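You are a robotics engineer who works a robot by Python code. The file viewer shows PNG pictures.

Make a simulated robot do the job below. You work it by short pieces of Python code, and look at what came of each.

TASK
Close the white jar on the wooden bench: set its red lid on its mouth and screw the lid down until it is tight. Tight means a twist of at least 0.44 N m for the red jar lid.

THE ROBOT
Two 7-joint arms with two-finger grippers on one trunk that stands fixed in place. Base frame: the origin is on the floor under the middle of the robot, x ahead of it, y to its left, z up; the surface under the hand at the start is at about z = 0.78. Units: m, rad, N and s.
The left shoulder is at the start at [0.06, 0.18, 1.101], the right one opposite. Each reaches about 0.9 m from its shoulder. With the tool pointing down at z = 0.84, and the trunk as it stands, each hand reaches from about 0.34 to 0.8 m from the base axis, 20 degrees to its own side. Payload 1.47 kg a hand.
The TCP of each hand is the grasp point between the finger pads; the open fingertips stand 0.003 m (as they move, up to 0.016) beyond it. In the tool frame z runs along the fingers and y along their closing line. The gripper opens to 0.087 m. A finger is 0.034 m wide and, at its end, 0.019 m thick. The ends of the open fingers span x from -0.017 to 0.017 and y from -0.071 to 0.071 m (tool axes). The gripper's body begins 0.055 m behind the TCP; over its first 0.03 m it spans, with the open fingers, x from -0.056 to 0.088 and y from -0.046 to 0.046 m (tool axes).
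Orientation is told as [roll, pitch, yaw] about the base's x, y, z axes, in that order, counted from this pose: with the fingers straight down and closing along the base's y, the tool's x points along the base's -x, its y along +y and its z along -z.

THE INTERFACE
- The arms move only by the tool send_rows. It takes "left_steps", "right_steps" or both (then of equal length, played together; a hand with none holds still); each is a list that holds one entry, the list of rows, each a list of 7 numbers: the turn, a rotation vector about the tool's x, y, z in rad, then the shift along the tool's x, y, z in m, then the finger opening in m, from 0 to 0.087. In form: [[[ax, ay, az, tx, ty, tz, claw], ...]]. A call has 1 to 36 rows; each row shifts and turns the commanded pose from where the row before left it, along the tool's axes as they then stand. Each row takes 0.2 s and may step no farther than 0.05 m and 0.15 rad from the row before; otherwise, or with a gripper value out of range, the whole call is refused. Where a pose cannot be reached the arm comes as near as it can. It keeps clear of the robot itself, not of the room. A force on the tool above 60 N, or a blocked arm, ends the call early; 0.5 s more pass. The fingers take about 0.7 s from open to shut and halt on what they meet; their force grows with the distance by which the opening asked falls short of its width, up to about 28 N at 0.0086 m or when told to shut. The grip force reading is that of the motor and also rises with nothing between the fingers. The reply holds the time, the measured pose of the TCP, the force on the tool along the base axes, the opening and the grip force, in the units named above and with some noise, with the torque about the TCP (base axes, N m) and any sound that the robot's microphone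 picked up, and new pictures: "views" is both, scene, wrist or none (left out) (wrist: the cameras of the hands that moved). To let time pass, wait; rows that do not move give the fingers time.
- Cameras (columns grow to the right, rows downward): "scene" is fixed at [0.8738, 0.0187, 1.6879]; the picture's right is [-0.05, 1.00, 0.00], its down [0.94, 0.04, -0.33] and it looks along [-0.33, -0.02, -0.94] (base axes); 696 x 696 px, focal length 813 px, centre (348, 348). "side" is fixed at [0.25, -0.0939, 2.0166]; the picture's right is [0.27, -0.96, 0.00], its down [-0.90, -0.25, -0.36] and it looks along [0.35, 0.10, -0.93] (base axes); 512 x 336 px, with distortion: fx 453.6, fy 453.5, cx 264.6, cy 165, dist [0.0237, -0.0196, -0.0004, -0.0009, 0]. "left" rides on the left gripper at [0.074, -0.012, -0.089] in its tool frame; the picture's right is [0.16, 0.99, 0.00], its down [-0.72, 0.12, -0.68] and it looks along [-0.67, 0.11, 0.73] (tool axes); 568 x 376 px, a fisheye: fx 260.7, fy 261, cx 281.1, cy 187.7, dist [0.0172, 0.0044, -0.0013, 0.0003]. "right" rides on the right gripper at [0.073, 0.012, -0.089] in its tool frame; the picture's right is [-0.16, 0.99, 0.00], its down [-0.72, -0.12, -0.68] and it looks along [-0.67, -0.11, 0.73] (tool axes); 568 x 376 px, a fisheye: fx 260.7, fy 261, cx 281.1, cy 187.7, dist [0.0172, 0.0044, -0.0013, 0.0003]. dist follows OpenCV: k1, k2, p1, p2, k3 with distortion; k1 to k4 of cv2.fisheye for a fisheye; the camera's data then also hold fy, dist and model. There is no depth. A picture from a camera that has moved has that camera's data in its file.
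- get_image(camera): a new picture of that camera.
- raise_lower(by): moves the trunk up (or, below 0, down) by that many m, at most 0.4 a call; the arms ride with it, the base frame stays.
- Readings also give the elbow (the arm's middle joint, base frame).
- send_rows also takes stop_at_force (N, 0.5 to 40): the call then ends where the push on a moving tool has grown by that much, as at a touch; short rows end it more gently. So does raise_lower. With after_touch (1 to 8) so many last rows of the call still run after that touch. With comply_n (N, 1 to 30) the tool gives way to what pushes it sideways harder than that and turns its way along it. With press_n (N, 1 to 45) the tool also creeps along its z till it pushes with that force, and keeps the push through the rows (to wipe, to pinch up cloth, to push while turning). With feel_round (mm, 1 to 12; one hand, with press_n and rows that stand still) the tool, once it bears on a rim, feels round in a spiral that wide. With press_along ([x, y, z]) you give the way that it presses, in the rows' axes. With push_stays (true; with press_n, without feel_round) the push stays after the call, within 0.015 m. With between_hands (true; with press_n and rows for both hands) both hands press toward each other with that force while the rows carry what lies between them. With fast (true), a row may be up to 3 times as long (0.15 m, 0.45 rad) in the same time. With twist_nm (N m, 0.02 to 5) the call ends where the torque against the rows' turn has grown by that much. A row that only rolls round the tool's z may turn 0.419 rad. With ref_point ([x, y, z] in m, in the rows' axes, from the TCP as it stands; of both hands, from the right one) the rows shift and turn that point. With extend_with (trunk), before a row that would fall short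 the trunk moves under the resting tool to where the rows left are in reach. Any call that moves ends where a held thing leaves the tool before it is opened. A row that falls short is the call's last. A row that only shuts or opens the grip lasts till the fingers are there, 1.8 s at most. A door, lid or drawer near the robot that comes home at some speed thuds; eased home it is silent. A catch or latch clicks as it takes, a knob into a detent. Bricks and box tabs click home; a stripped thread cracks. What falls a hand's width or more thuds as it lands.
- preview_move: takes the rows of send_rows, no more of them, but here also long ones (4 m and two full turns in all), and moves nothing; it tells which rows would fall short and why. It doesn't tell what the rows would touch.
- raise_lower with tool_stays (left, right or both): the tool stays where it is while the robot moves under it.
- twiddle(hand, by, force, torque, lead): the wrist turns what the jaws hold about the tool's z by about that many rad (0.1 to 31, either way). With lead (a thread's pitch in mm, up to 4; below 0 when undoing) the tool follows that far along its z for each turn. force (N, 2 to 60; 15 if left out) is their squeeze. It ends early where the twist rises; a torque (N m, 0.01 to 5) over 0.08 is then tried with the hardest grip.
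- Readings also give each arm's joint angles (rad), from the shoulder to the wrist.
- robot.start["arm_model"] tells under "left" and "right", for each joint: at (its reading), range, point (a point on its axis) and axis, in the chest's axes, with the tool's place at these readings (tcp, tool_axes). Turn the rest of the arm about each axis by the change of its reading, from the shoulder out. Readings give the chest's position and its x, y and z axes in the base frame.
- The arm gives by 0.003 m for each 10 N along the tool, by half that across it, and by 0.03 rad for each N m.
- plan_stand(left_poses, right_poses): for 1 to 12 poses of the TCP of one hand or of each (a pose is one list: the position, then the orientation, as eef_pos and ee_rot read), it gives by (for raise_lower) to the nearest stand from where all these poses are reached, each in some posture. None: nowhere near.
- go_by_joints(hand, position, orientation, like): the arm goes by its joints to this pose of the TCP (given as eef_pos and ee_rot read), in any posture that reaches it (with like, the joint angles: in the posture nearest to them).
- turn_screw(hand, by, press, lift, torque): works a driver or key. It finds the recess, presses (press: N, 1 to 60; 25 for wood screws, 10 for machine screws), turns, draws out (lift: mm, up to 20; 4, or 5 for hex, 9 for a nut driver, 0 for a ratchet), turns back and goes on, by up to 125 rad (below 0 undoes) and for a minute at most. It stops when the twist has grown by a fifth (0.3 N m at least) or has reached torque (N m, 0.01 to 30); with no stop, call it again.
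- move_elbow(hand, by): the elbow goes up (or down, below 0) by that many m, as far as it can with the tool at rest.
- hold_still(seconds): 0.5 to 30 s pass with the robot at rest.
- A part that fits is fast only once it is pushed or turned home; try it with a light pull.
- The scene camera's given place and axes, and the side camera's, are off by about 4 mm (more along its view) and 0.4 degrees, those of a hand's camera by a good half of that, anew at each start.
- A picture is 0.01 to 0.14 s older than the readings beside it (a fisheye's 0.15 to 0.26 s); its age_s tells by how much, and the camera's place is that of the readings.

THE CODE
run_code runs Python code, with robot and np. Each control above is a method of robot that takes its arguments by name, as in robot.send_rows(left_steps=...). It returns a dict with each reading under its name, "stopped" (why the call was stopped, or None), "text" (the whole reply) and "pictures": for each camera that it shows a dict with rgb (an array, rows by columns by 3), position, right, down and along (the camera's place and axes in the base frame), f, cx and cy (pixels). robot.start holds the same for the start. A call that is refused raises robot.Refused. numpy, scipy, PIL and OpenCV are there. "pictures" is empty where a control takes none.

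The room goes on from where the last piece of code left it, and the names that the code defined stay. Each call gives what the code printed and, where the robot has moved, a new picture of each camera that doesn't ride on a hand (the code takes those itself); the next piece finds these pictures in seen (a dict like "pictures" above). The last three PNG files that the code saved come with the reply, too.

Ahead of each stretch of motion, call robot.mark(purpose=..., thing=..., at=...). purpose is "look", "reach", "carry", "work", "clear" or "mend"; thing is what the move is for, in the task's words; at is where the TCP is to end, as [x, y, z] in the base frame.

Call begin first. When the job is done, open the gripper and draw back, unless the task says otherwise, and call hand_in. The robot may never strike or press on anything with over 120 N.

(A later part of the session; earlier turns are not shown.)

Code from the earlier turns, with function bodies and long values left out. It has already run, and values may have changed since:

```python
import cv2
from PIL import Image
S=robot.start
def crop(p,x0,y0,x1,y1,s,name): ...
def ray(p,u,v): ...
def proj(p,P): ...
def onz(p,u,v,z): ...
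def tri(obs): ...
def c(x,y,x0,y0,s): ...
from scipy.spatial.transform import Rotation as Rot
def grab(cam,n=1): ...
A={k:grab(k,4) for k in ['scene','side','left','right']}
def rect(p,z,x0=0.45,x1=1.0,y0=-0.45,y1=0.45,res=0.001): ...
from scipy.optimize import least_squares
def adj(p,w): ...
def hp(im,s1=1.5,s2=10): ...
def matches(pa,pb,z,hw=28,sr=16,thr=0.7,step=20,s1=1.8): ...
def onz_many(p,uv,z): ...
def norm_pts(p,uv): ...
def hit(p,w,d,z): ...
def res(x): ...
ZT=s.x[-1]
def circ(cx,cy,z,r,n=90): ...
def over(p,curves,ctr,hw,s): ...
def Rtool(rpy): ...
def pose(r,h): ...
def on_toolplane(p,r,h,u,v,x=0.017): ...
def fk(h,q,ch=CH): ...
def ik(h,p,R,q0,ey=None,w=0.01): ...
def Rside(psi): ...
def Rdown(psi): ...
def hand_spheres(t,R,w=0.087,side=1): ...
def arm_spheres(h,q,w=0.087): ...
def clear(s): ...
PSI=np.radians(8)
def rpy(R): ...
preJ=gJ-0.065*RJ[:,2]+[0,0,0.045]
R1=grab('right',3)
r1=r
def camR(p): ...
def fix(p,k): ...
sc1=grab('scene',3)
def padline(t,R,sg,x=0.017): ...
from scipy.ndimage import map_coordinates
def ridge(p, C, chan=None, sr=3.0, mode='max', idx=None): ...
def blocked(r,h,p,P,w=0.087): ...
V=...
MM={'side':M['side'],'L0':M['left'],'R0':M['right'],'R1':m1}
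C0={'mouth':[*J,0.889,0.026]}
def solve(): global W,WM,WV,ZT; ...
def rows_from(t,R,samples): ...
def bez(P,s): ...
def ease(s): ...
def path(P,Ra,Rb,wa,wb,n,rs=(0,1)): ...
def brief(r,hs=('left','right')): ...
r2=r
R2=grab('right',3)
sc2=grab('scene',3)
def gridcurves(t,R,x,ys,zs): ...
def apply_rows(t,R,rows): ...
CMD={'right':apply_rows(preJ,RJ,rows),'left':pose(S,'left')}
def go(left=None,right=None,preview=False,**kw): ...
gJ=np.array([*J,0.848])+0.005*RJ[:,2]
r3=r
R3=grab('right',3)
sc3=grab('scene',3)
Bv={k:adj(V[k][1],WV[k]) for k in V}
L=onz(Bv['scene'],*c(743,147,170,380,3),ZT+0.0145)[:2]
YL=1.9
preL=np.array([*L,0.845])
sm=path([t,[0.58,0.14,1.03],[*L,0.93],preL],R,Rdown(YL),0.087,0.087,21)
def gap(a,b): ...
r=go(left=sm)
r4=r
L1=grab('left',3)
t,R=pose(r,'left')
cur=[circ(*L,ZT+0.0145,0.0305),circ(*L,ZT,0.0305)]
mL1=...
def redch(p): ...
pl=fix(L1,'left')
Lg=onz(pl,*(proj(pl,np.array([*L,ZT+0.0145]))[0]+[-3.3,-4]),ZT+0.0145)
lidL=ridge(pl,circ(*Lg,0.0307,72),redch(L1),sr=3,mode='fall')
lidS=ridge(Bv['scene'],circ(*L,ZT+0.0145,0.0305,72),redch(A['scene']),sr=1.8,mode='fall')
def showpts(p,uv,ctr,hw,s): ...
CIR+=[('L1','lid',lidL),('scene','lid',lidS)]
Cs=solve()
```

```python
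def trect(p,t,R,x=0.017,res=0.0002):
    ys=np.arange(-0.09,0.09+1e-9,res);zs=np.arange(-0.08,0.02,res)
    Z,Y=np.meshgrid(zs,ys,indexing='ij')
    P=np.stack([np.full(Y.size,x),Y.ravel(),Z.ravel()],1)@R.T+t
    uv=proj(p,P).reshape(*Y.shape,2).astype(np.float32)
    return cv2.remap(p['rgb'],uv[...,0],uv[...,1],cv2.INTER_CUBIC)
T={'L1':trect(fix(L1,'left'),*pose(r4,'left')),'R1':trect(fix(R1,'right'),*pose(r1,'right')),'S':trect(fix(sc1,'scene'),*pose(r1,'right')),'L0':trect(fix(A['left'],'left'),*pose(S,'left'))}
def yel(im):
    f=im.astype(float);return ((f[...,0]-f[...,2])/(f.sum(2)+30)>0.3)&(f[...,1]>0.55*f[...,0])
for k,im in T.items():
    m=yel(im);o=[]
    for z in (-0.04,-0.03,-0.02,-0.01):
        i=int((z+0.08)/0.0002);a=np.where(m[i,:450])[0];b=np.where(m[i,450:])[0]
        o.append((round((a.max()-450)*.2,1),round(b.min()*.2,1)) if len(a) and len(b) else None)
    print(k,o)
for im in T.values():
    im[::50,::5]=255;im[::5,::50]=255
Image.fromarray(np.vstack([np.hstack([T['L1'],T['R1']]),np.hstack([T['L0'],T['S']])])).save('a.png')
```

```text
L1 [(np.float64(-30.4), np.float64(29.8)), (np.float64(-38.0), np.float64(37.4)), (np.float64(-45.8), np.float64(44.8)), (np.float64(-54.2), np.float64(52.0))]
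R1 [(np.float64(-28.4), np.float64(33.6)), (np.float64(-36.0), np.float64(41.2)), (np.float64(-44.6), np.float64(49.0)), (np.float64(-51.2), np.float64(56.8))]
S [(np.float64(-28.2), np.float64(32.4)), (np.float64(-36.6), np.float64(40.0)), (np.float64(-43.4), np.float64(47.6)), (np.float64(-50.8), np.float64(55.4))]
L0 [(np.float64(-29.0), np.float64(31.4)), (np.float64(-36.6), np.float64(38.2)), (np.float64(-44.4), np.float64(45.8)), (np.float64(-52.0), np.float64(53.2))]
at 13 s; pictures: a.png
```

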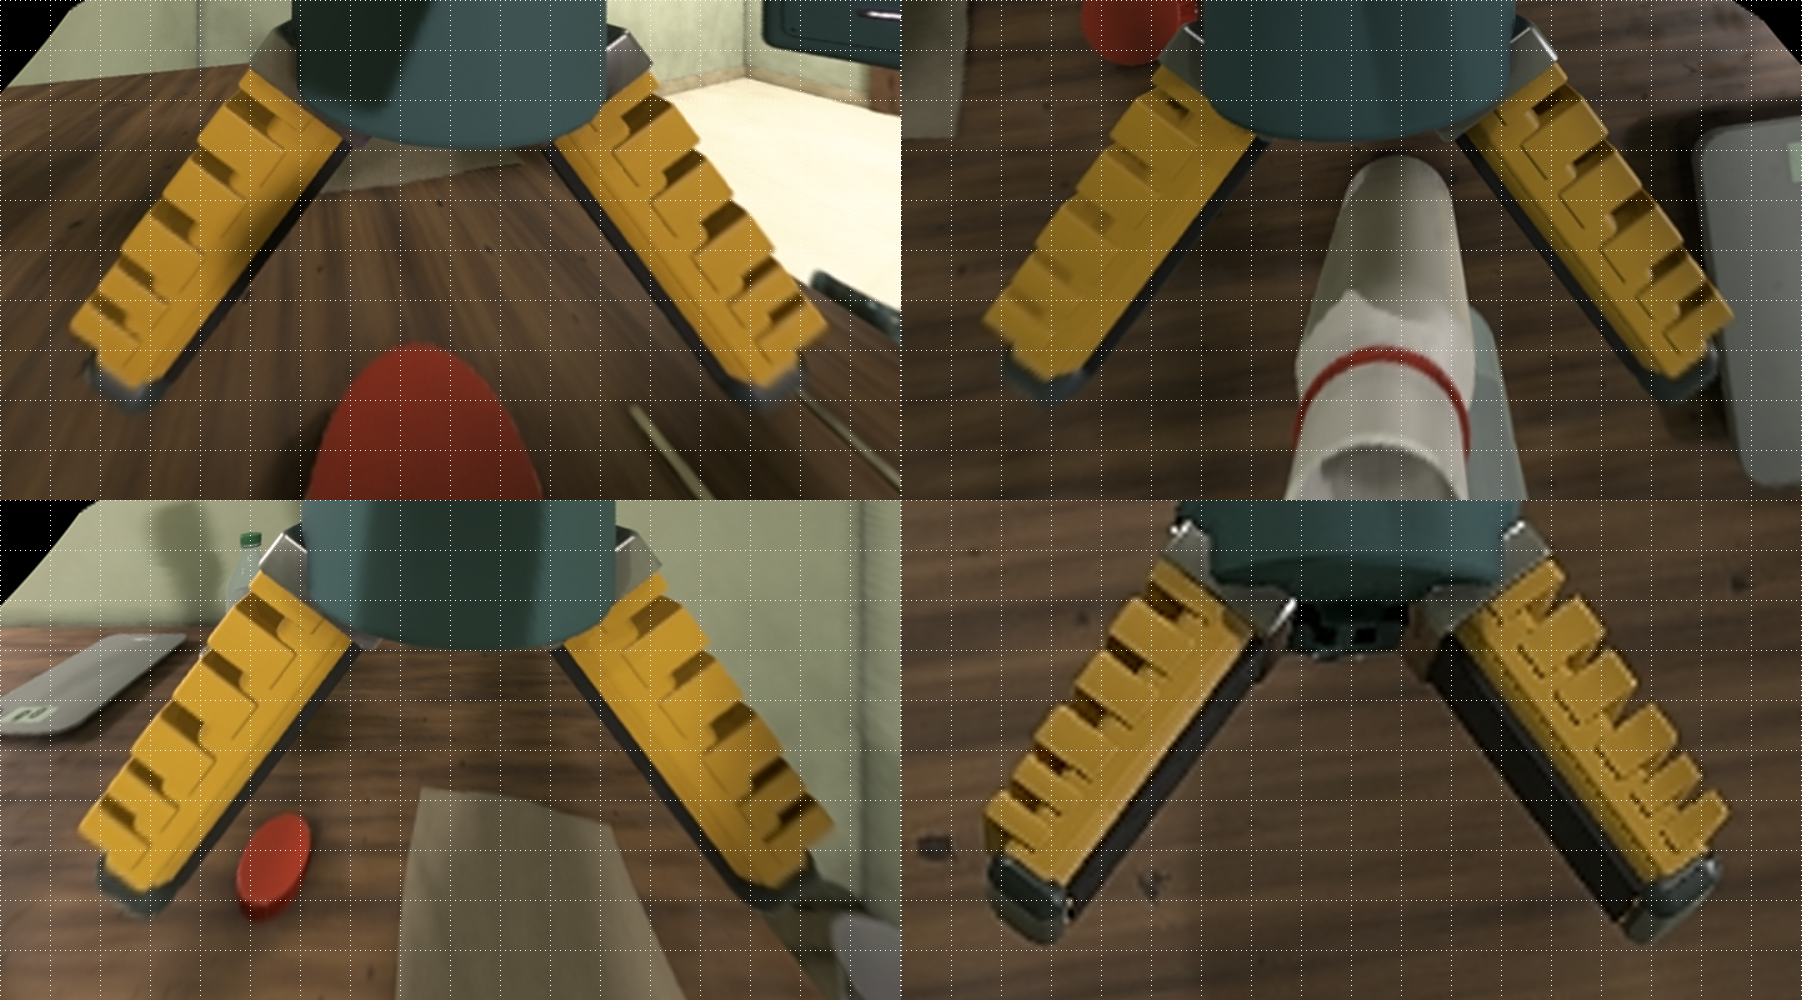

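```python
MT={}
for h in ('left','right'):
    t,R=pose(S,h);p=S['pictures'][h];MT[h]=(R.T@(p['position']-t),R.T@camR(p));print(h,MT[h][0]*1000)
def tcp_of(p,h):
    R=camR(p)@np.linalg.inv(MT[h][1]);U,_,Vt=np.linalg.svd(R);R=U@Vt
    return p['position']-R@MT[h][0],R
print((tcp_of(L1,'left')[0]-preL)*1000,(tcp_of(R1,'right')[0]-preJ)*1000,(tcp_of(R3,'right')[0]-gJ)*1000)
def chk():
    T={'L1':trect(fix(L1,'left'),*tcp_of(L1,'left')),'R1':trect(fix(R1,'right'),*tcp_of(R1,'right')),'S':trect(fix(sc1,'scene'),*tcp_of(R1,'right')),'L0':trect(fix(A['left'],'left'),*tcp_of(A['left'],'left'))}
    for k,im in T.items():
        m=yel(im);o=[]
        for z in (-0.04,-0.03,-0.02,-0.01):
            i=int((z+0.08)/0.0002);a=np.where(m[i,:450])[0];b=np.where(m[i,450:])[0]
            a=(a.max()-450)*.2;b=b.min()*.2;o.append([(a+b)/2,(b-a)/2])
        print(k,'centre',np.array(o)[:,0],'half',np.array(o)[:,1])
chk()
tL,RL=tcp_of(L1,'left');print(RL.T@(np.array(Cs['lid'][:3])-tL)*1000)
```

```text
left [ 74.323 -11.114 -88.563]
right [ 74.189  13.611 -88.54 ]
[-0.255  1.295  1.095] [-1.505  1.571 -0.287] [-2.566  2.161  1.305]
L1 centre [1.6 1.6 1.4 1.1] half [29.8 37.4 45.2 52.9]
R1 centre [2.5 2.5 2.5 2.6] half [29.5 37.1 44.9 52.6]
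S centre [2.4 2.3 2.5 2.7] half [28.6 36.5 43.9 51.3]
L0 centre [1.2 0.8 0.7 0.6] half [30.2 37.4 45.1 52.6]
[ 2.181 -1.162 50.74 ]
at 13 s; pictures: none, as the robot has not moved
```

```python
MT['left']=(np.array([0.074,-0.012,-0.089]),MT['left'][1]);MT['right']=(np.array([0.073,0.012,-0.089]),MT['right'][1])
def shift(a,b,box,sr=25):
    i0,i1,j0,j1=box;ga,gb=[im.astype(np.float32).mean(2) for im in (a,b)]
    r=cv2.matchTemplate(gb[i0-sr:i1+sr,j0-sr:j1+sr],ga[i0:i1,j0:j1],cv2.TM_CCOEFF_NORMED)
    i,j=np.unravel_index(r.argmax(),r.shape);return (j-sr)*.2,(i-sr)*.2,round(float(r.max()),2)
for name,f in (('reading',lambda r,p:pose(r,'right')),('camera',lambda r,p:tcp_of(p,'right'))):
    ims=[]
    for r_,p,s_ in ((r1,R1,sc1),(r2,R2,sc2),(r3,R3,sc3)):
        t,R=f(r_,p);ims.append(trect(fix(s_,'scene'),t-0.02*R[:,2],R,x=0.02));print(name,t*1000)
    print(name,[shift(ims[0],im,(60,220,240,660)) for im in ims[1:]])
ps=[robot.get_image(camera='left')['pictures']['left']['position'] for i in range(4)];print(np.array(ps)*1000)
print('left reading',pose(r4,'left')[0]*1000,'cam',tcp_of(L1,'left')[0]*1000,'cmd',preL*1000,'fk',fk('left',np.array(r4['left_joint angles']),np.array(r4['chest position']))[0]*1000)
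chk()
```

```text
reading [724.1 -75.5 896.3]
reading [785.9 -69.2 846.5]
reading [802.5 -67.1 849.8]
reading [(np.float64(-1.4000000000000001), np.float64(1.0), 0.84), (np.float64(-1.2000000000000002), np.float64(1.2000000000000002), 0.75)]
camera [722.223 -76.975 896.905]
camera [784.703 -68.483 848.98 ]
camera [801.291 -65.503 850.493]
camera [(np.float64(0.6000000000000001), np.float64(0.4), 0.83), (np.float64(1.8), np.float64(0.4), 0.74)]
[[683.   14.  934.3]
 [683.   14.  934.3]
 [683.   14.  934.3]
 [683.   14.  934.3]]
left reading [646.1  80.3 845.6] cam [647.25   80.372 845.656] cmd [648.237  79.67  845.   ] fk [648.425  79.631 845.727]
L1 centre [0.7 0.7 0.7 0.4] half [30.1 37.7 45.3 53.4]
R1 centre [1.1 1.1 1.1 1.1] half [29.9 37.7 45.3 53.1]
S centre [0.7 0.9 1.  0.9] half [28.7 36.1 43.8 51.3]
L0 centre [ 0.  -0.1 -0.1 -0.3] half [30.2 37.7 45.5 53.1]
at 13 s; pictures: none, as the robot has not moved
```

```python
def fit_rel(p,h,uv,rad,n_world=np.array([0,0,1.]),guess=None):
    q=fix(p,h);d=norm_pts(q,uv);o=q['position']
    def f(x):
        P=o+d*(((x-o)@n_world)/(d@n_world))[:,None]
        return (np.linalg.norm(P-x,axis=1)-rad)/0.0003
    s=least_squares(f,guess,loss='cauchy',x_scale=0.001);return s.x
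Lc=fit_rel(L1,'left',lidL,0.03045,guess=np.array(Cs['lid'][:3]))
tL,RL=tcp_of(L1,'left');rel=RL.T@(Lc-tL);print(Lc*1000,rel*1000)
rel_=rel-np.array([0.0003,0.0003,0])
d=RL@rel_;print(d*1000)
gL=np.array([preL[0]+d[0],preL[1]+d[1],preL[2]+d[2]+0.0040]);print(gL*1000,Cs['lid']*1000)
```

```text
[649.822  79.606 795.411] [ 1.814 -2.155 50.238]
[  2.757  -0.385 -50.244]
[650.994  79.286 798.756] [649.736  79.528 795.346  30.439]
at 13 s; pictures: none, as the robot has not moved
```

```python
gL=np.array([0.6506,0.0793,0.7990]);RL0=Rdown(YL)
t,R=CMD['left']
robot.mark(purpose='reach',thing='red lid',at=gL.tolist())
sm=path([t,[gL[0],gL[1],0.825],gL],R,RL0,0.087,0.076,6)+[(gL,RL0,0.066),(gL,RL0,0.0),(gL,RL0,0.0),(gL,RL0,0.0)]
r=go(left=sm);brief(r,['left']);r5=r
L2=grab('left',3);crop(L2,0,0,568,376,2,'a.png');sc5=grab('scene',3)
crop(sc5,330,360,510,520,5,'b.png')
```

```text
t 15.8 stopped None
  left_eef_pos: [0.6496, 0.0803, 0.8015]
  left_ee_rot: [0.0, -0.004, 1.903]
  left_force: [1.5, 0.0, 3.1]
  left_mean force: [0.18, -0.25, 1.85]
  left_ft_torque: [-0.02, 0.02, -0.02]
  left_width: 0.0483
  left_grasp_force: 29.9
  left_joint angles: [-0.311, 1.227, -0.372, 1.267, 0.005, 0.735, 2.068]
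  left_elbow: [0.4023, 0.122, 1.2168]
  left joints allow a turn about the tool's z of: [5.585, -1.396]
  chest position: [0.0307, -0.0, 1.1016]
at 16 s; pictures: scene, side, a.png, b.png
```

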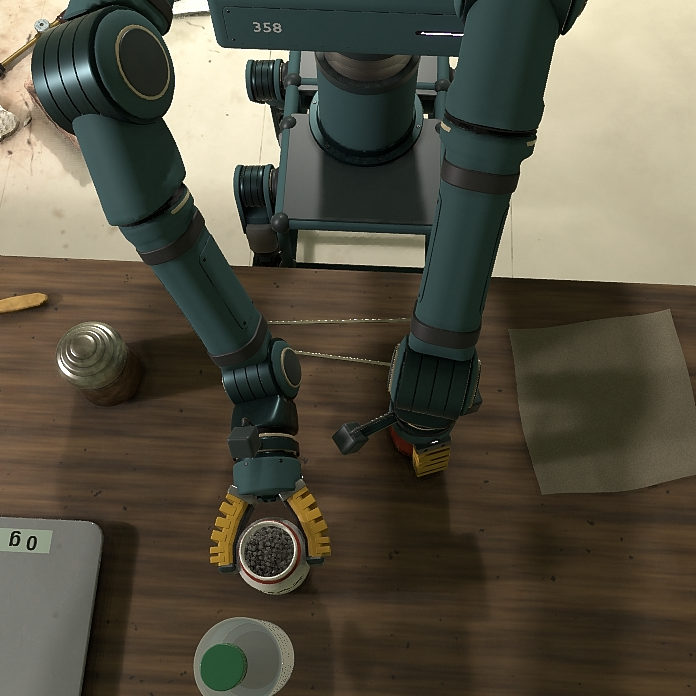

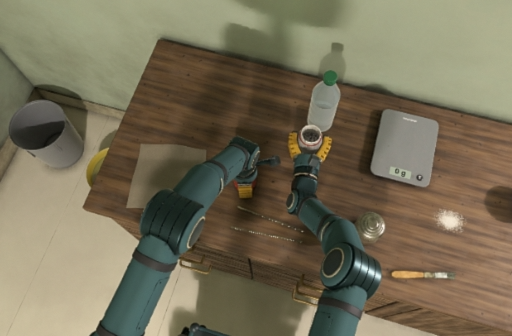

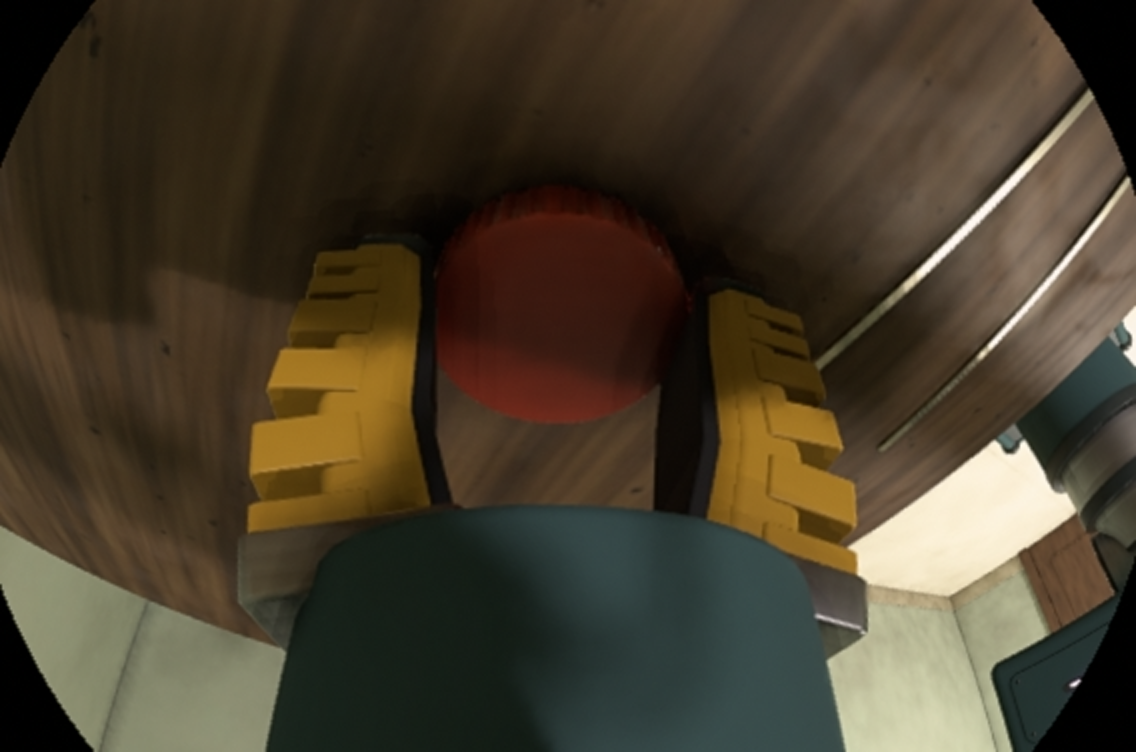

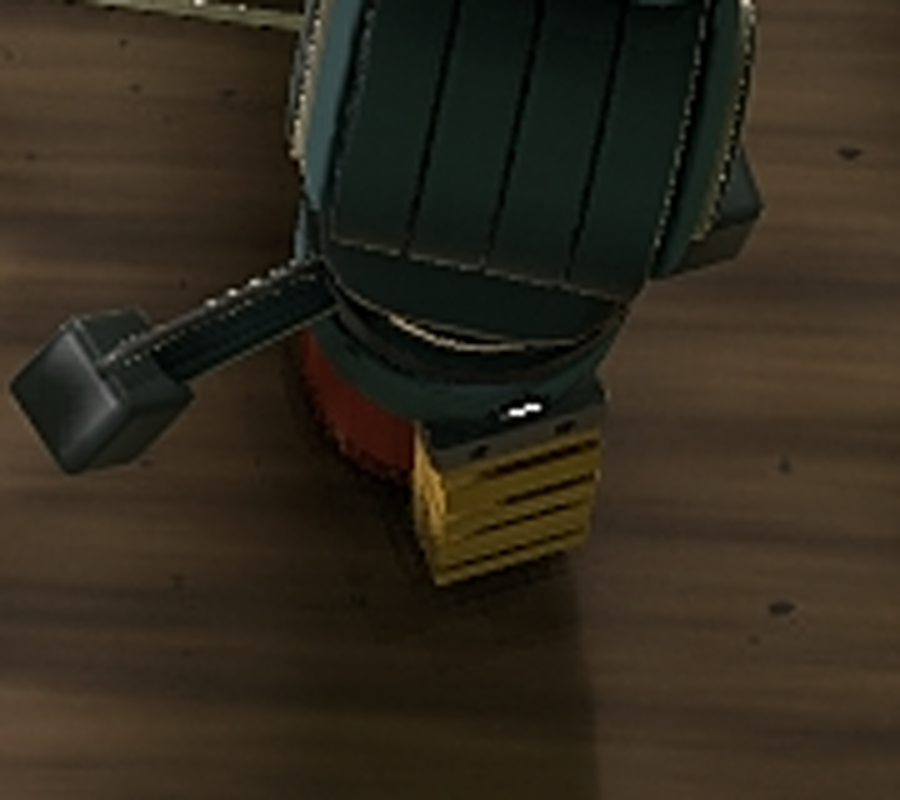

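```python
tL,RL=tcp_of(L2,'left');print(tL*1000)
pl=fix(L2,'left')
C=circ(*Lc,0.0305,72);ang=(C-Lc)@RL[:,1]
idx=[i for i in range(72) if abs(ang[i])<0.025]
lid2=ridge(pl,C,redch(L2),sr=4,mode='fall',idx=idx)
Lc2=fit_rel(L2,'left',lid2,0.03045,guess=Lc);relL=RL.T@(Lc2-tL);print(Lc2*1000,relL*1000)
im=over(pl,[circ(*Lc2,0.0305),circ(Lc2[0],Lc2[1],Lc2[2]-0.014,0.0305)],Lc2,100,4)
g=(np.clip((im/255.)**0.6,0,1)*255).astype(np.uint8)
Tm=trect(pl,tL+0.01*RL[:,2],RL);Tm=(np.clip((Tm/255.)**0.6,0,1)*255).astype(np.uint8);Tm[::50,::5]=255;Tm[::5,::50]=255
Image.fromarray(g).save('a.png');Image.fromarray(Tm).save('b.png')
R4=grab('right',3);tR,RR=tcp_of(R4,'right');pr=fix(R4,'right')
g0=np.array([*Cs['mouth'][:3]])+[-0.0018,-0.001,0]
rim=ridge(pr,circ(*g0,0.0263,72),sr=5)
Jc=fit_rel(R4,'right',rim,0.0263,guess=g0);relJ=RR.T@(Jc-tR);print(Jc*1000,relJ*1000)
Image.fromarray(over(pr,[circ(*Jc,0.0263)],Jc,100,4)).save('c.png')
```

```text
[649.921  80.854 801.674]
[649.492  80.567 795.989] [0.152 0.5   5.684]
[797.439 -66.9   889.874] [39.497  0.812 -3.691]
at 16 s; pictures: a.png, b.png, c.png
```

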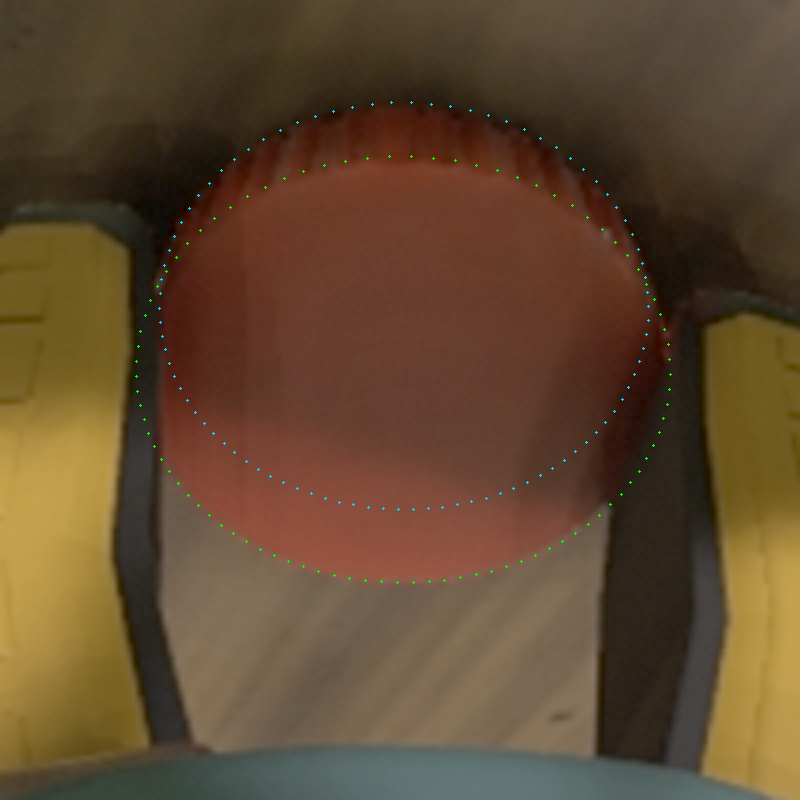

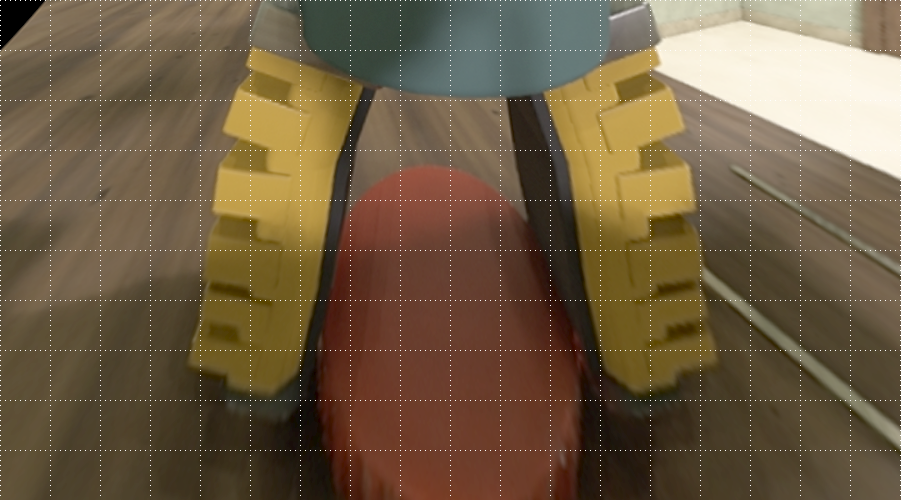

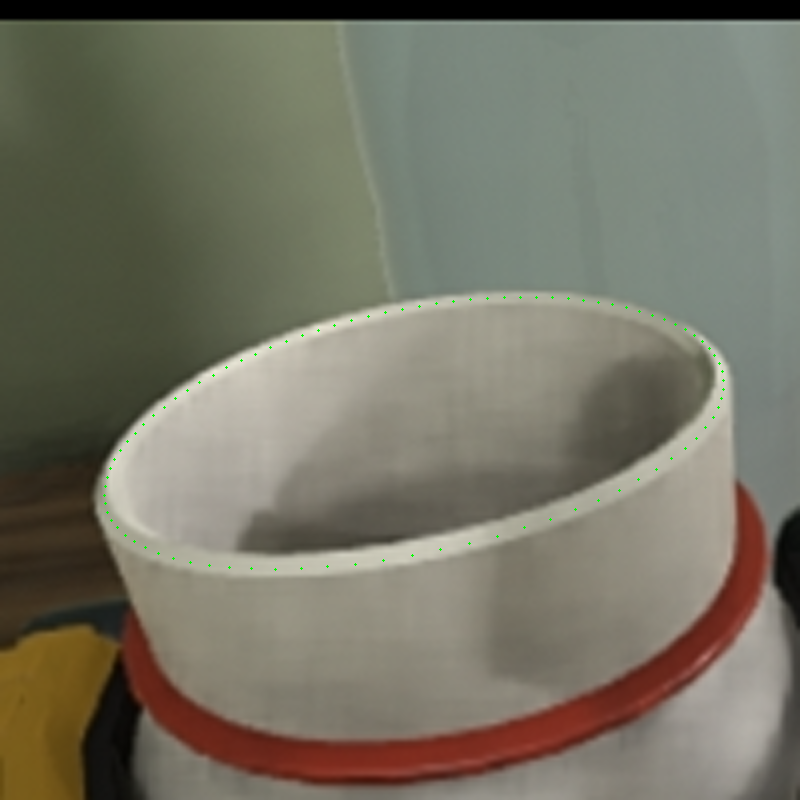

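```python
Jw=np.array([0.678,0.040]);RJw=Rside(np.radians(22));YW=2.5
gW=np.array([*Jw,0.848])+0.004*RJw[:,2]
hov=np.array([*Jw,0.923])
N=17
tl,Rl=CMD['left'];tr,Rr_=CMD['right']
smL=[]
for i in range(1,N+1):
    s=i/N;up=ease(min(s/0.5,1));k=ease(np.clip((s-0.35)/0.65,0,1))
    p=tl+np.array([0,0.008*up,(0.942-tl[2])*up]);p=p+(hov-np.array([tl[0],tl[1]+0.008,0.942]))*k
    smL.append((p,Rdown(YL+(YW-YL)*ease(np.clip((s-0.1)/0.9,0,1))),0.0))
smR=[]
for i in range(1,N+1):
    s=i/N;k=ease(np.clip((s-0.1)/0.8,0,1));up=ease(min(s/0.25,1))-ease(np.clip((s-0.72)/0.28,0,1))
    smR.append((tr+(gW-tr)*k+[0,0,0.013*up],Rside(PSI+(np.radians(22)-PSI)*k),0.0))
def ring(c_,r,z,rs,n=10): return np.c_[circ(c_[0],c_[1],z,r,n),np.full(n,rs)]
for (p,Q,_),(p2,Q2,_) in zip(smL,smR):
    a=np.vstack([hand_spheres(p,Q,0.05,-1),ring(p,0.0235,p[2]-0.0127,0.007)])
    jc=p2-0.004*Q2[:,2]
    b=np.vstack([hand_spheres(p2,Q2,0.06,1),ring(jc,0.022,p2[2]+0.036,0.005),ring(jc,0.02,p2[2],0.016)])
    print(p,p2,round(gap(a,b),3))
print(go(left=smL,right=smR,preview=True))
```

```text
[0.651 0.08  0.804] [ 0.803 -0.066  0.85 ] 0.049
[0.651 0.08  0.818] [ 0.803 -0.066  0.854] 0.054
[0.651 0.082 0.839] [ 0.8   -0.064  0.858] 0.063
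[0.651 0.083 0.864] [ 0.795 -0.059  0.861] 0.072
[0.651 0.084 0.89 ] [ 0.786 -0.051  0.861] 0.075
[0.651 0.086 0.914] [ 0.776 -0.042  0.861] 0.082
[0.651 0.086 0.931] [ 0.763 -0.031  0.861] 0.085
[0.653 0.083 0.939] [ 0.749 -0.019  0.861] 0.076
[0.655 0.079 0.939] [ 0.735 -0.006  0.861] 0.058
[0.659 0.073 0.936] [0.722 0.006 0.861] 0.042
[0.662 0.067 0.934] [0.709 0.017 0.861] 0.022
[0.666 0.06  0.931] [0.699 0.027 0.861] 0.01
[0.67  0.054 0.929] [0.69  0.034 0.86 ] 0.008
[0.673 0.048 0.926] [0.684 0.039 0.857] 0.009
[0.676 0.044 0.924] [0.682 0.041 0.853] 0.011
[0.677 0.041 0.923] [0.682 0.041 0.849] 0.013
[0.678 0.04  0.923] [0.682 0.041 0.848] 0.014
every row is in reach
at 16 s; pictures: scene, side
```

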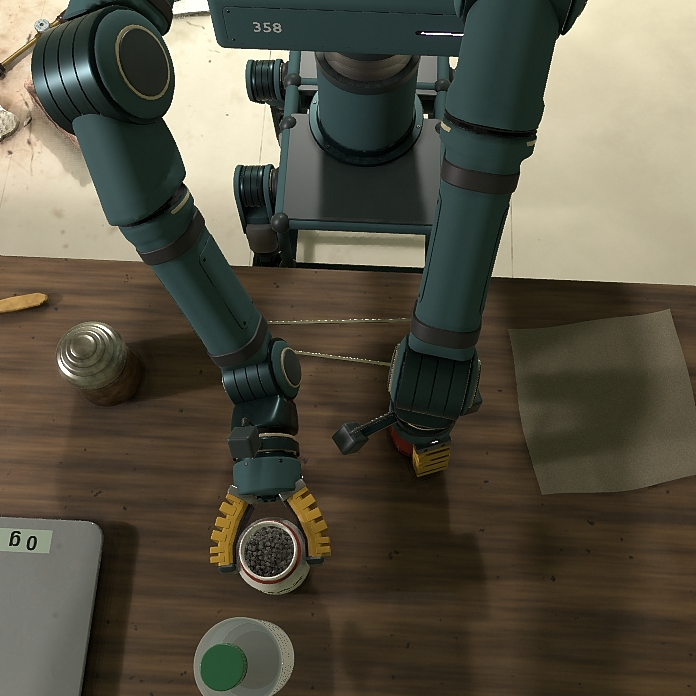

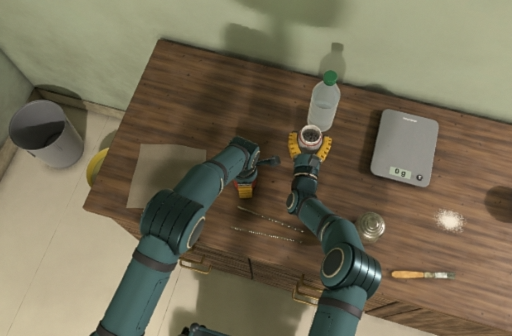

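```python
hov=np.array([*Jw,0.926]);smL=[]
for i in range(1,N+1):
    s=i/N;up=ease(min(s/0.5,1));k=ease(np.clip((s-0.35)/0.65,0,1));kz=ease(np.clip((s-0.5)/0.5,0,1))
    p=tl+np.array([0,0.008*up,(0.95-tl[2])*up]);d=hov-np.array([tl[0],tl[1]+0.008,0.95]);p=p+d*np.array([k,k,kz])
    smL.append((p,Rdown(YL+(YW-YL)*ease(np.clip((s-0.1)/0.9,0,1))),0.0))
robot.mark(purpose='carry',thing='red lid and white jar',at=hov.tolist())
r=go(left=smL,right=smR);brief(r);r6=r
L3=grab('left',3);R5=grab('right',3);sc6=grab('scene',3)
def gam(im,g=0.7): return (np.clip((im/255.)**g,0,1)*255).astype(np.uint8)
Image.fromarray(gam(cv2.resize(L3['rgb'],None,fx=2,fy=2,interpolation=cv2.INTER_CUBIC))).save('a.png')
Image.fromarray(gam(cv2.resize(R5['rgb'],None,fx=2,fy=2,interpolation=cv2.INTER_CUBIC))).save('b.png')
```

```text
t 19.5 stopped None
  left_eef_pos: [0.6768, 0.0397, 0.927]
  left_ee_rot: [0.002, -0.002, 2.498]
  left_force: [0.8, -0.5, 0.6]
  left_ft_torque: [0.02, 0.01, 0.02]
  left_width: 0.0472
  left_grasp_force: 29.6
  left_joint angles: [-0.471, 1.14, -0.51, 1.121, 0.14, 1.023, 2.644]
  left_elbow: [0.3718, 0.0885, 1.2603]
  right_eef_pos: [0.6833, 0.0403, 0.8492]
  right_ee_rot: [-1.326, 1.569, 2.194]
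  right_force: [0.5, 0.4, 1.4]
  right_ft_torque: [0.0, -0.06, -0.01]
  right_width: 0.0709
  right_grasp_force: 23.2
  right_joint angles: [0.059, 1.374, 0.216, 1.649, -0.353, -1.253, 2.656]
  right_elbow: [0.4224, -0.2055, 1.1275]
  left joints allow a turn about the tool's z of: [6.283, -0.698]
  right joints allow a turn about the tool's z of: [1.396, -6.283]
  chest position: [0.0295, -0.0008, 1.0989]
at 20 s; pictures: scene, side, a.png, b.png
```

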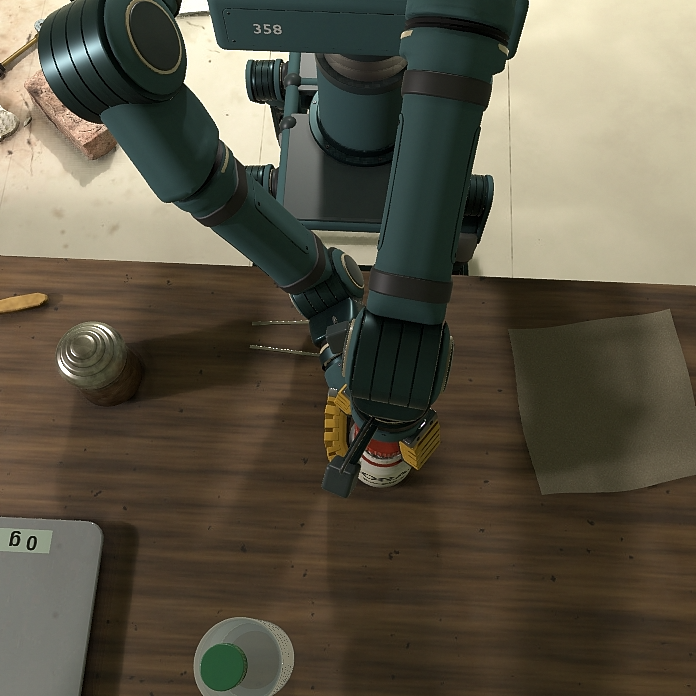

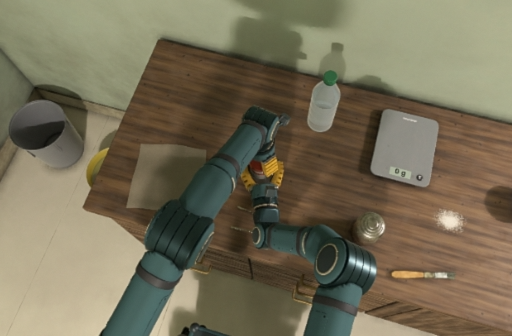

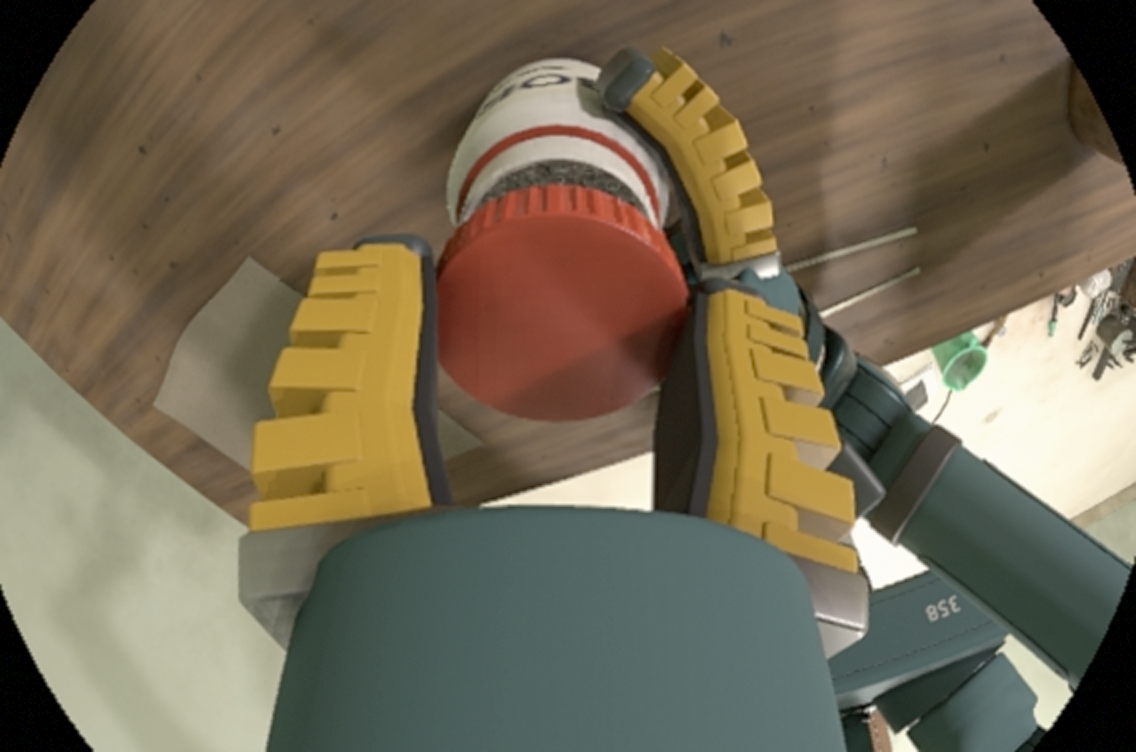

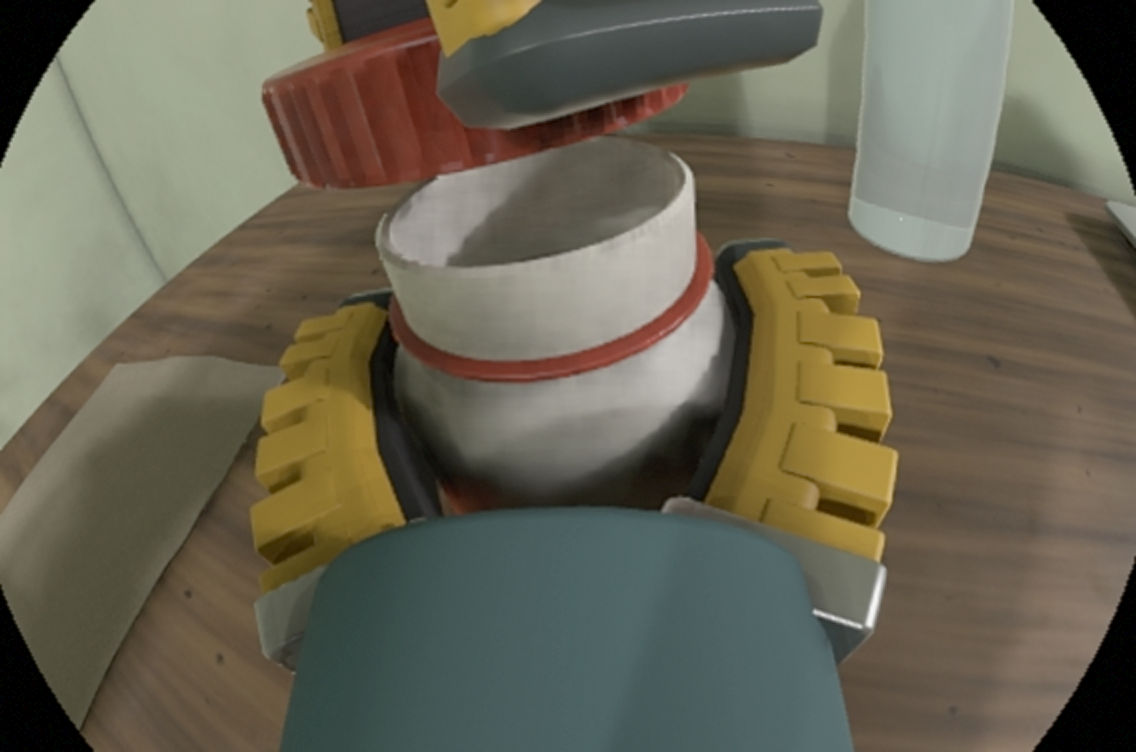

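```python
tL,RL=tcp_of(L3,'left');tR,RR=tcp_of(R5,'right');pl=fix(L3,'left');pr=fix(R5,'right')
g0=tR+RR@relJ
rim=ridge(pr,circ(*g0,0.0263,72),sr=3)
Jr=fit_rel(R5,'right',rim,0.0263,guess=g0);print('mouth by right cam',Jr*1000,RR.T@(Jr-tR)*1000)
g1=tL+RL@relL;C=circ(*g1,0.0305,72);idx=[i for i in range(72) if abs((C[i]-g1)@RL[:,1])<0.025]
lid3=ridge(pl,C,redch(L3),sr=3,mode='fall',idx=idx)
Ll=fit_rel(L3,'left',lid3,0.03045,guess=g1);print('lid by left cam',Ll*1000,RL.T@(Ll-tL)*1000)
def model(Jc,Lc): return [circ(*Jc,0.0263,120),circ(Jc[0],Jc[1],Jc[2]-0.0155,0.0298,120),circ(*Lc,0.0305,120),circ(Lc[0],Lc[1],Lc[2]-0.014,0.0305,120)]
Image.fromarray(gam(over(pl,model(Jr,Ll),(Jr+Ll)/2,100,6),0.8)).save('a.png')
Image.fromarray(gam(over(pr,model(Jr,Ll),(Jr+Ll)/2-[0,0,0.005],150,4),0.8)).save('b.png')
```

```text
mouth by right cam [678.958  40.855 889.277] [39.804  0.561 -3.382]
lid by left cam [677.762  40.413 922.049] [0.715 0.527 5.668]
at 20 s; pictures: a.png, b.png
```

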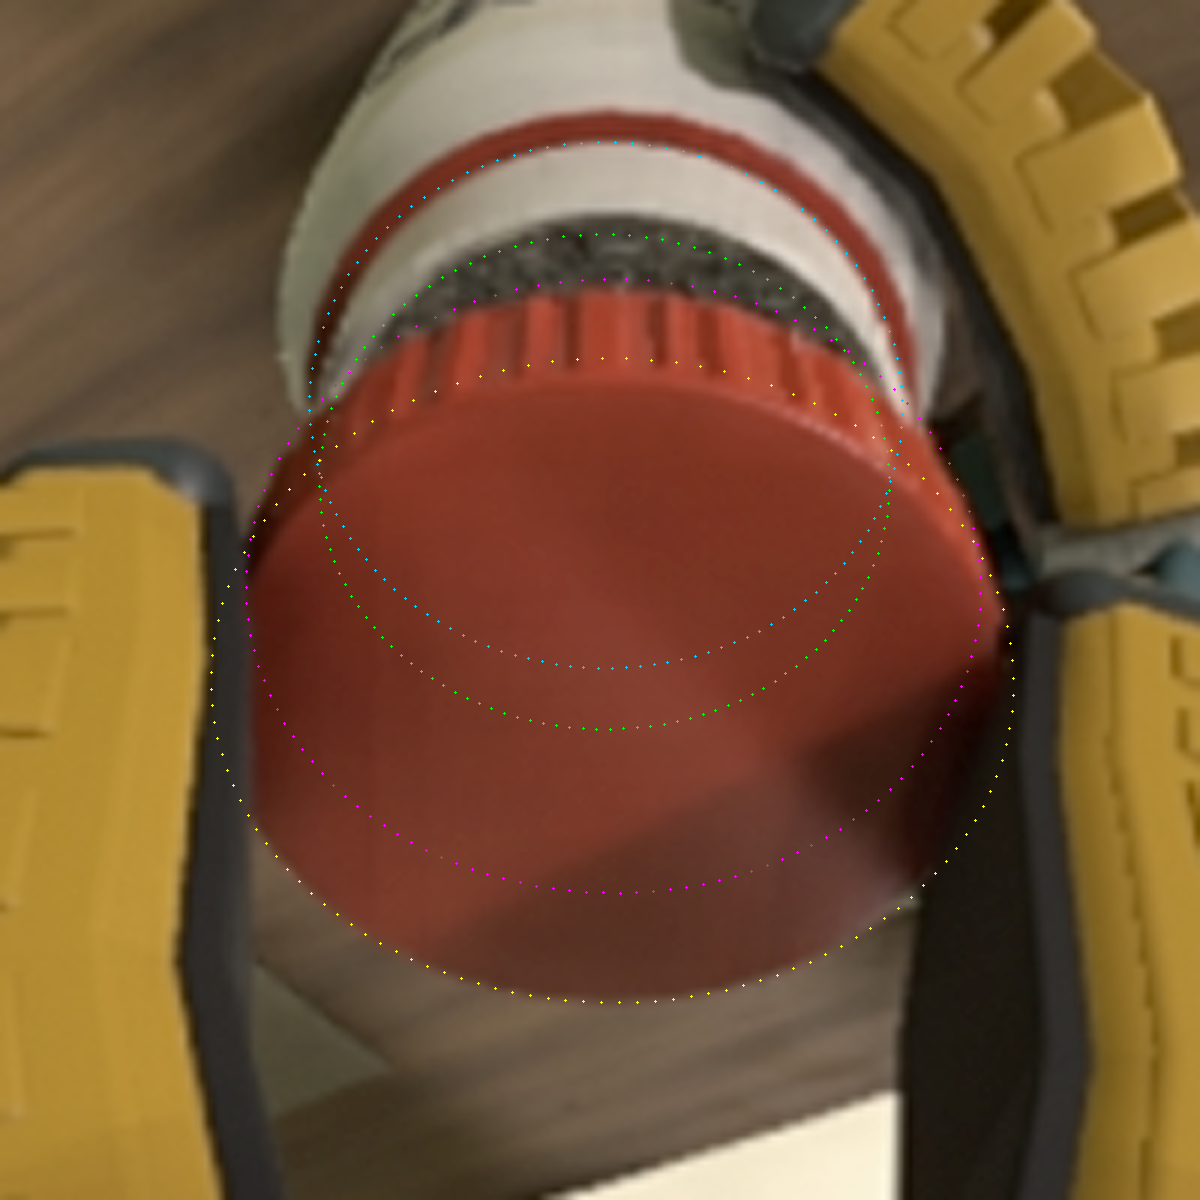

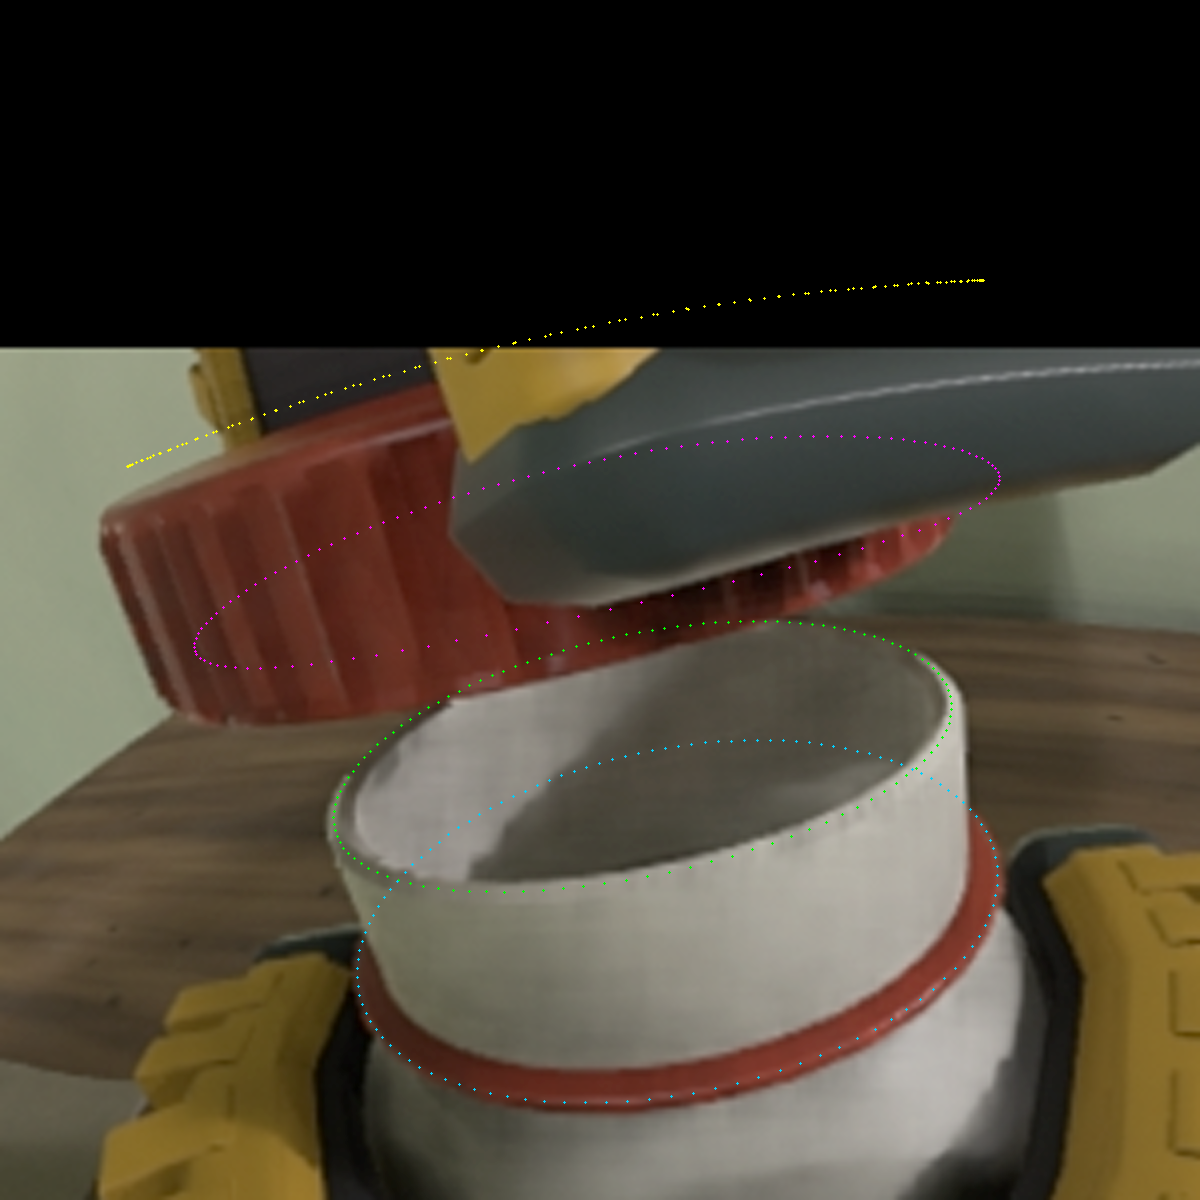

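```python
def edge_pts(p,pts,chan,mode,sr=2.5):
    # pts: polyline in pixels; refine along the normal (normal = left of the travel direction in picture)
    pts=np.array(pts,float);d=np.r_[0,np.cumsum(np.linalg.norm(np.diff(pts,axis=0),axis=1))]
    from scipy.interpolate import CubicSpline
    cs=CubicSpline(d,pts);u=np.linspace(0,d[-1],max(8,int(d[-1]/4)));q0=cs(u);tn=cs(u,1);tn/=np.linalg.norm(tn,axis=1)[:,None]
    n=np.c_[tn[:,1],-tn[:,0]];ss=np.linspace(-sr,sr,51);out=[]
    for a,b in zip(q0,n):
        q=a+ss[:,None]*b;v=abs(np.gradient(map_coordinates(chan,[q[:,1],q[:,0]],order=3)));k=v.argmax()
        if 0<k<50: out.append(q[k])
    return np.array(out)
def uncrop(p,ctr,hw,s,pts):
    u,v=proj(p,np.array(ctr))[0];return [c(a,b,int(u-hw),int(v-hw),s) for a,b in pts]
cl=(Jr+Ll)/2;cr=cl-[0,0,0.005]
ul=lambda pts:uncrop(pl,cl,100,6,pts);ur=lambda pts:uncrop(pr,cr,150,4,pts)
gL_=cv2.GaussianBlur(L3['rgb'][...,1].astype(float),(0,0),0.5);gR_=cv2.GaussianBlur(R5['rgb'][...,1].astype(float),(0,0),0.5)
E=[('L','ring_o',edge_pts(pl,ul([(315,345),(360,240),(460,148),(610,110),(760,152),(860,245),(908,345)]),gL_,0)),
('L','ring_i',edge_pts(pl,ul([(380,255),(470,175),(610,141),(750,178),(840,255)]),gL_,0,2)),
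('L','rim_i',edge_pts(pl,ul([(395,322),(480,248),(615,214),(740,245),(830,318)]),gL_,0,2)),
('L','lid_b',edge_pts(pl,ul([(340,402),(440,328),(610,290),(780,325),(900,410)]),redch(L3),0,2.5)),
('L','lid_t',edge_pts(pl,ul([(270,840),(420,960),(620,1002),(800,962),(900,897)]),redch(L3),0,2.5)),
('R','ring_o',edge_pts(pr,ur([(365,1012),(450,1083),(600,1110),(780,1078),(920,998),(990,925)]),redch(R5),0,3)),
('R','ring_i',edge_pts(pr,ur([(392,1000),(470,1052),(600,1070),(770,1040),(900,970),(955,912)]),redch(R5),0,3)),
('R','lid_b',edge_pts(pr,ur([(185,712),(260,726),(400,712),(600,663),(800,612),(900,575),(945,542)]),redch(R5),0,3)),
('R','lid_s',edge_pts(pr,ur([(103,552),(130,620),(158,688)]),redch(R5),0,3)),
('R','rim_m',ridge(fix(R4,'right'),circ(*Jc,0.0263,60),sr=2))]
gR4=cv2.GaussianBlur(R4['rgb'].astype(float).mean(2),(0,0),0.5)
C=circ(*Jc,0.0254,60);tR4,RR4=tcp_of(R4,'right')
E.append(('R','rim_i',ridge(fix(R4,'right'),C,gR4,sr=2,mode='rise',idx=[i for i in range(60) if (C[i]-Jc)@RR4[:,2]<-0.008])))
iml=showpts(pl,np.vstack([e[2] for e in E if e[0]=='L']),cl,100,4);imr=showpts(pr,np.vstack([e[2] for e in E if e[0]=='R']),cr,133,3)
Image.fromarray(np.hstack([iml[:798],imr[:798]])).save('a.png')
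from scipy.spatial import cKDTree
def circ_n(cn,nv,h,r,n=720):
    a=np.cross(nv,[0,1,0]);a/=np.linalg.norm(a);b=np.cross(nv,a);t=np.linspace(0,2*np.pi,n)
    return cn+h*nv+r*(np.cos(t)[:,None]*a+np.sin(t)[:,None]*b)
def dist2(uv,Q):
    _,k=cKDTree(Q[:-1]).query(uv);tn=Q[k+1]-Q[k];tn/=np.linalg.norm(tn,axis=1)[:,None];e=uv-Q[k];return e[:,0]*tn[:,1]-e[:,1]*tn[:,0]
x0=np.r_[Jr,Ll-[0,0,0.014],0,0,0,0,np.zeros(6),0.0254,0.0274,0.030,0.014,0.0165,0.031,0.0303,0.014]
sg=np.r_[[.005]*6,.03,.03,.004,.004,[.002]*3,[.004]*3,.001,.001,.001,.002,.002,.0004,.0003,.001]
def fres(x,E=E):
    Jm,Lb=x[:3],x[3:6];nl=np.array([x[6],x[7],1]);nj=np.array([x[8],x[9],1]);nl=nl/np.linalg.norm(nl);nj=nj/np.linalg.norm(nj)
    ri,rn,ro,ht,hb,rb,rt,H=x[16:];cam={'L':adj(pl,x[10:16]),'R':pr}
    G={'ring_o':(Jm,nj,-hb,ro),'ring_i':(Jm,nj,-ht,rn),'rim_i':(Jm,nj,0,ri),'rim_m':(Jm,nj,0,0.0263),'lid_b':(Lb,nl,0,rb),'lid_t':(Lb,nl,H-0.0005,rt)}
    out=[]
    for cm,k,uv in E:
        if k=='lid_s':
            e=[]
            for u,v in uv:
                o,d=ray(cam[cm],u,v);w=np.cross(d,nl);e.append((abs((Lb-o)@w)/np.linalg.norm(w)-rb)/0.00015)
            out.append(np.array(e))
        else: out.append(dist2(uv,proj(cam[cm],circ_n(*G[k])))/0.6)
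    return np.concatenate([np.sign(e)*np.sqrt(np.log1p(e**2)) for e in out]+[(x-x0)/sg])
s=least_squares(fres,x0,x_scale=0.001,diff_step=None);x=s.x
print('mouth',x[:3]*1000,'lid bottom',x[3:6]*1000,'lid-mouth',(x[3:6]-x[:3])*1000);print('tilts',x[6:10],'cam',x[10:16]*1000,'dims',x[16:]*1000,'rms',np.sqrt(np.mean(s.fun**2)))
```

```text
mouth [679.722  41.139 888.737] lid bottom [675.368  43.391 905.644] lid-mouth [-4.354  2.253 16.907]
tilts [-0.005 -0.015  0.004  0.001] cam [-1.479  2.385 -1.203 -2.152 -0.732 -0.557] dims [25.572 27.465 30.197 14.773 16.417 30.39  30.272 14.588] rms 0.5070838431350477
at 20 s; pictures: a.png
```

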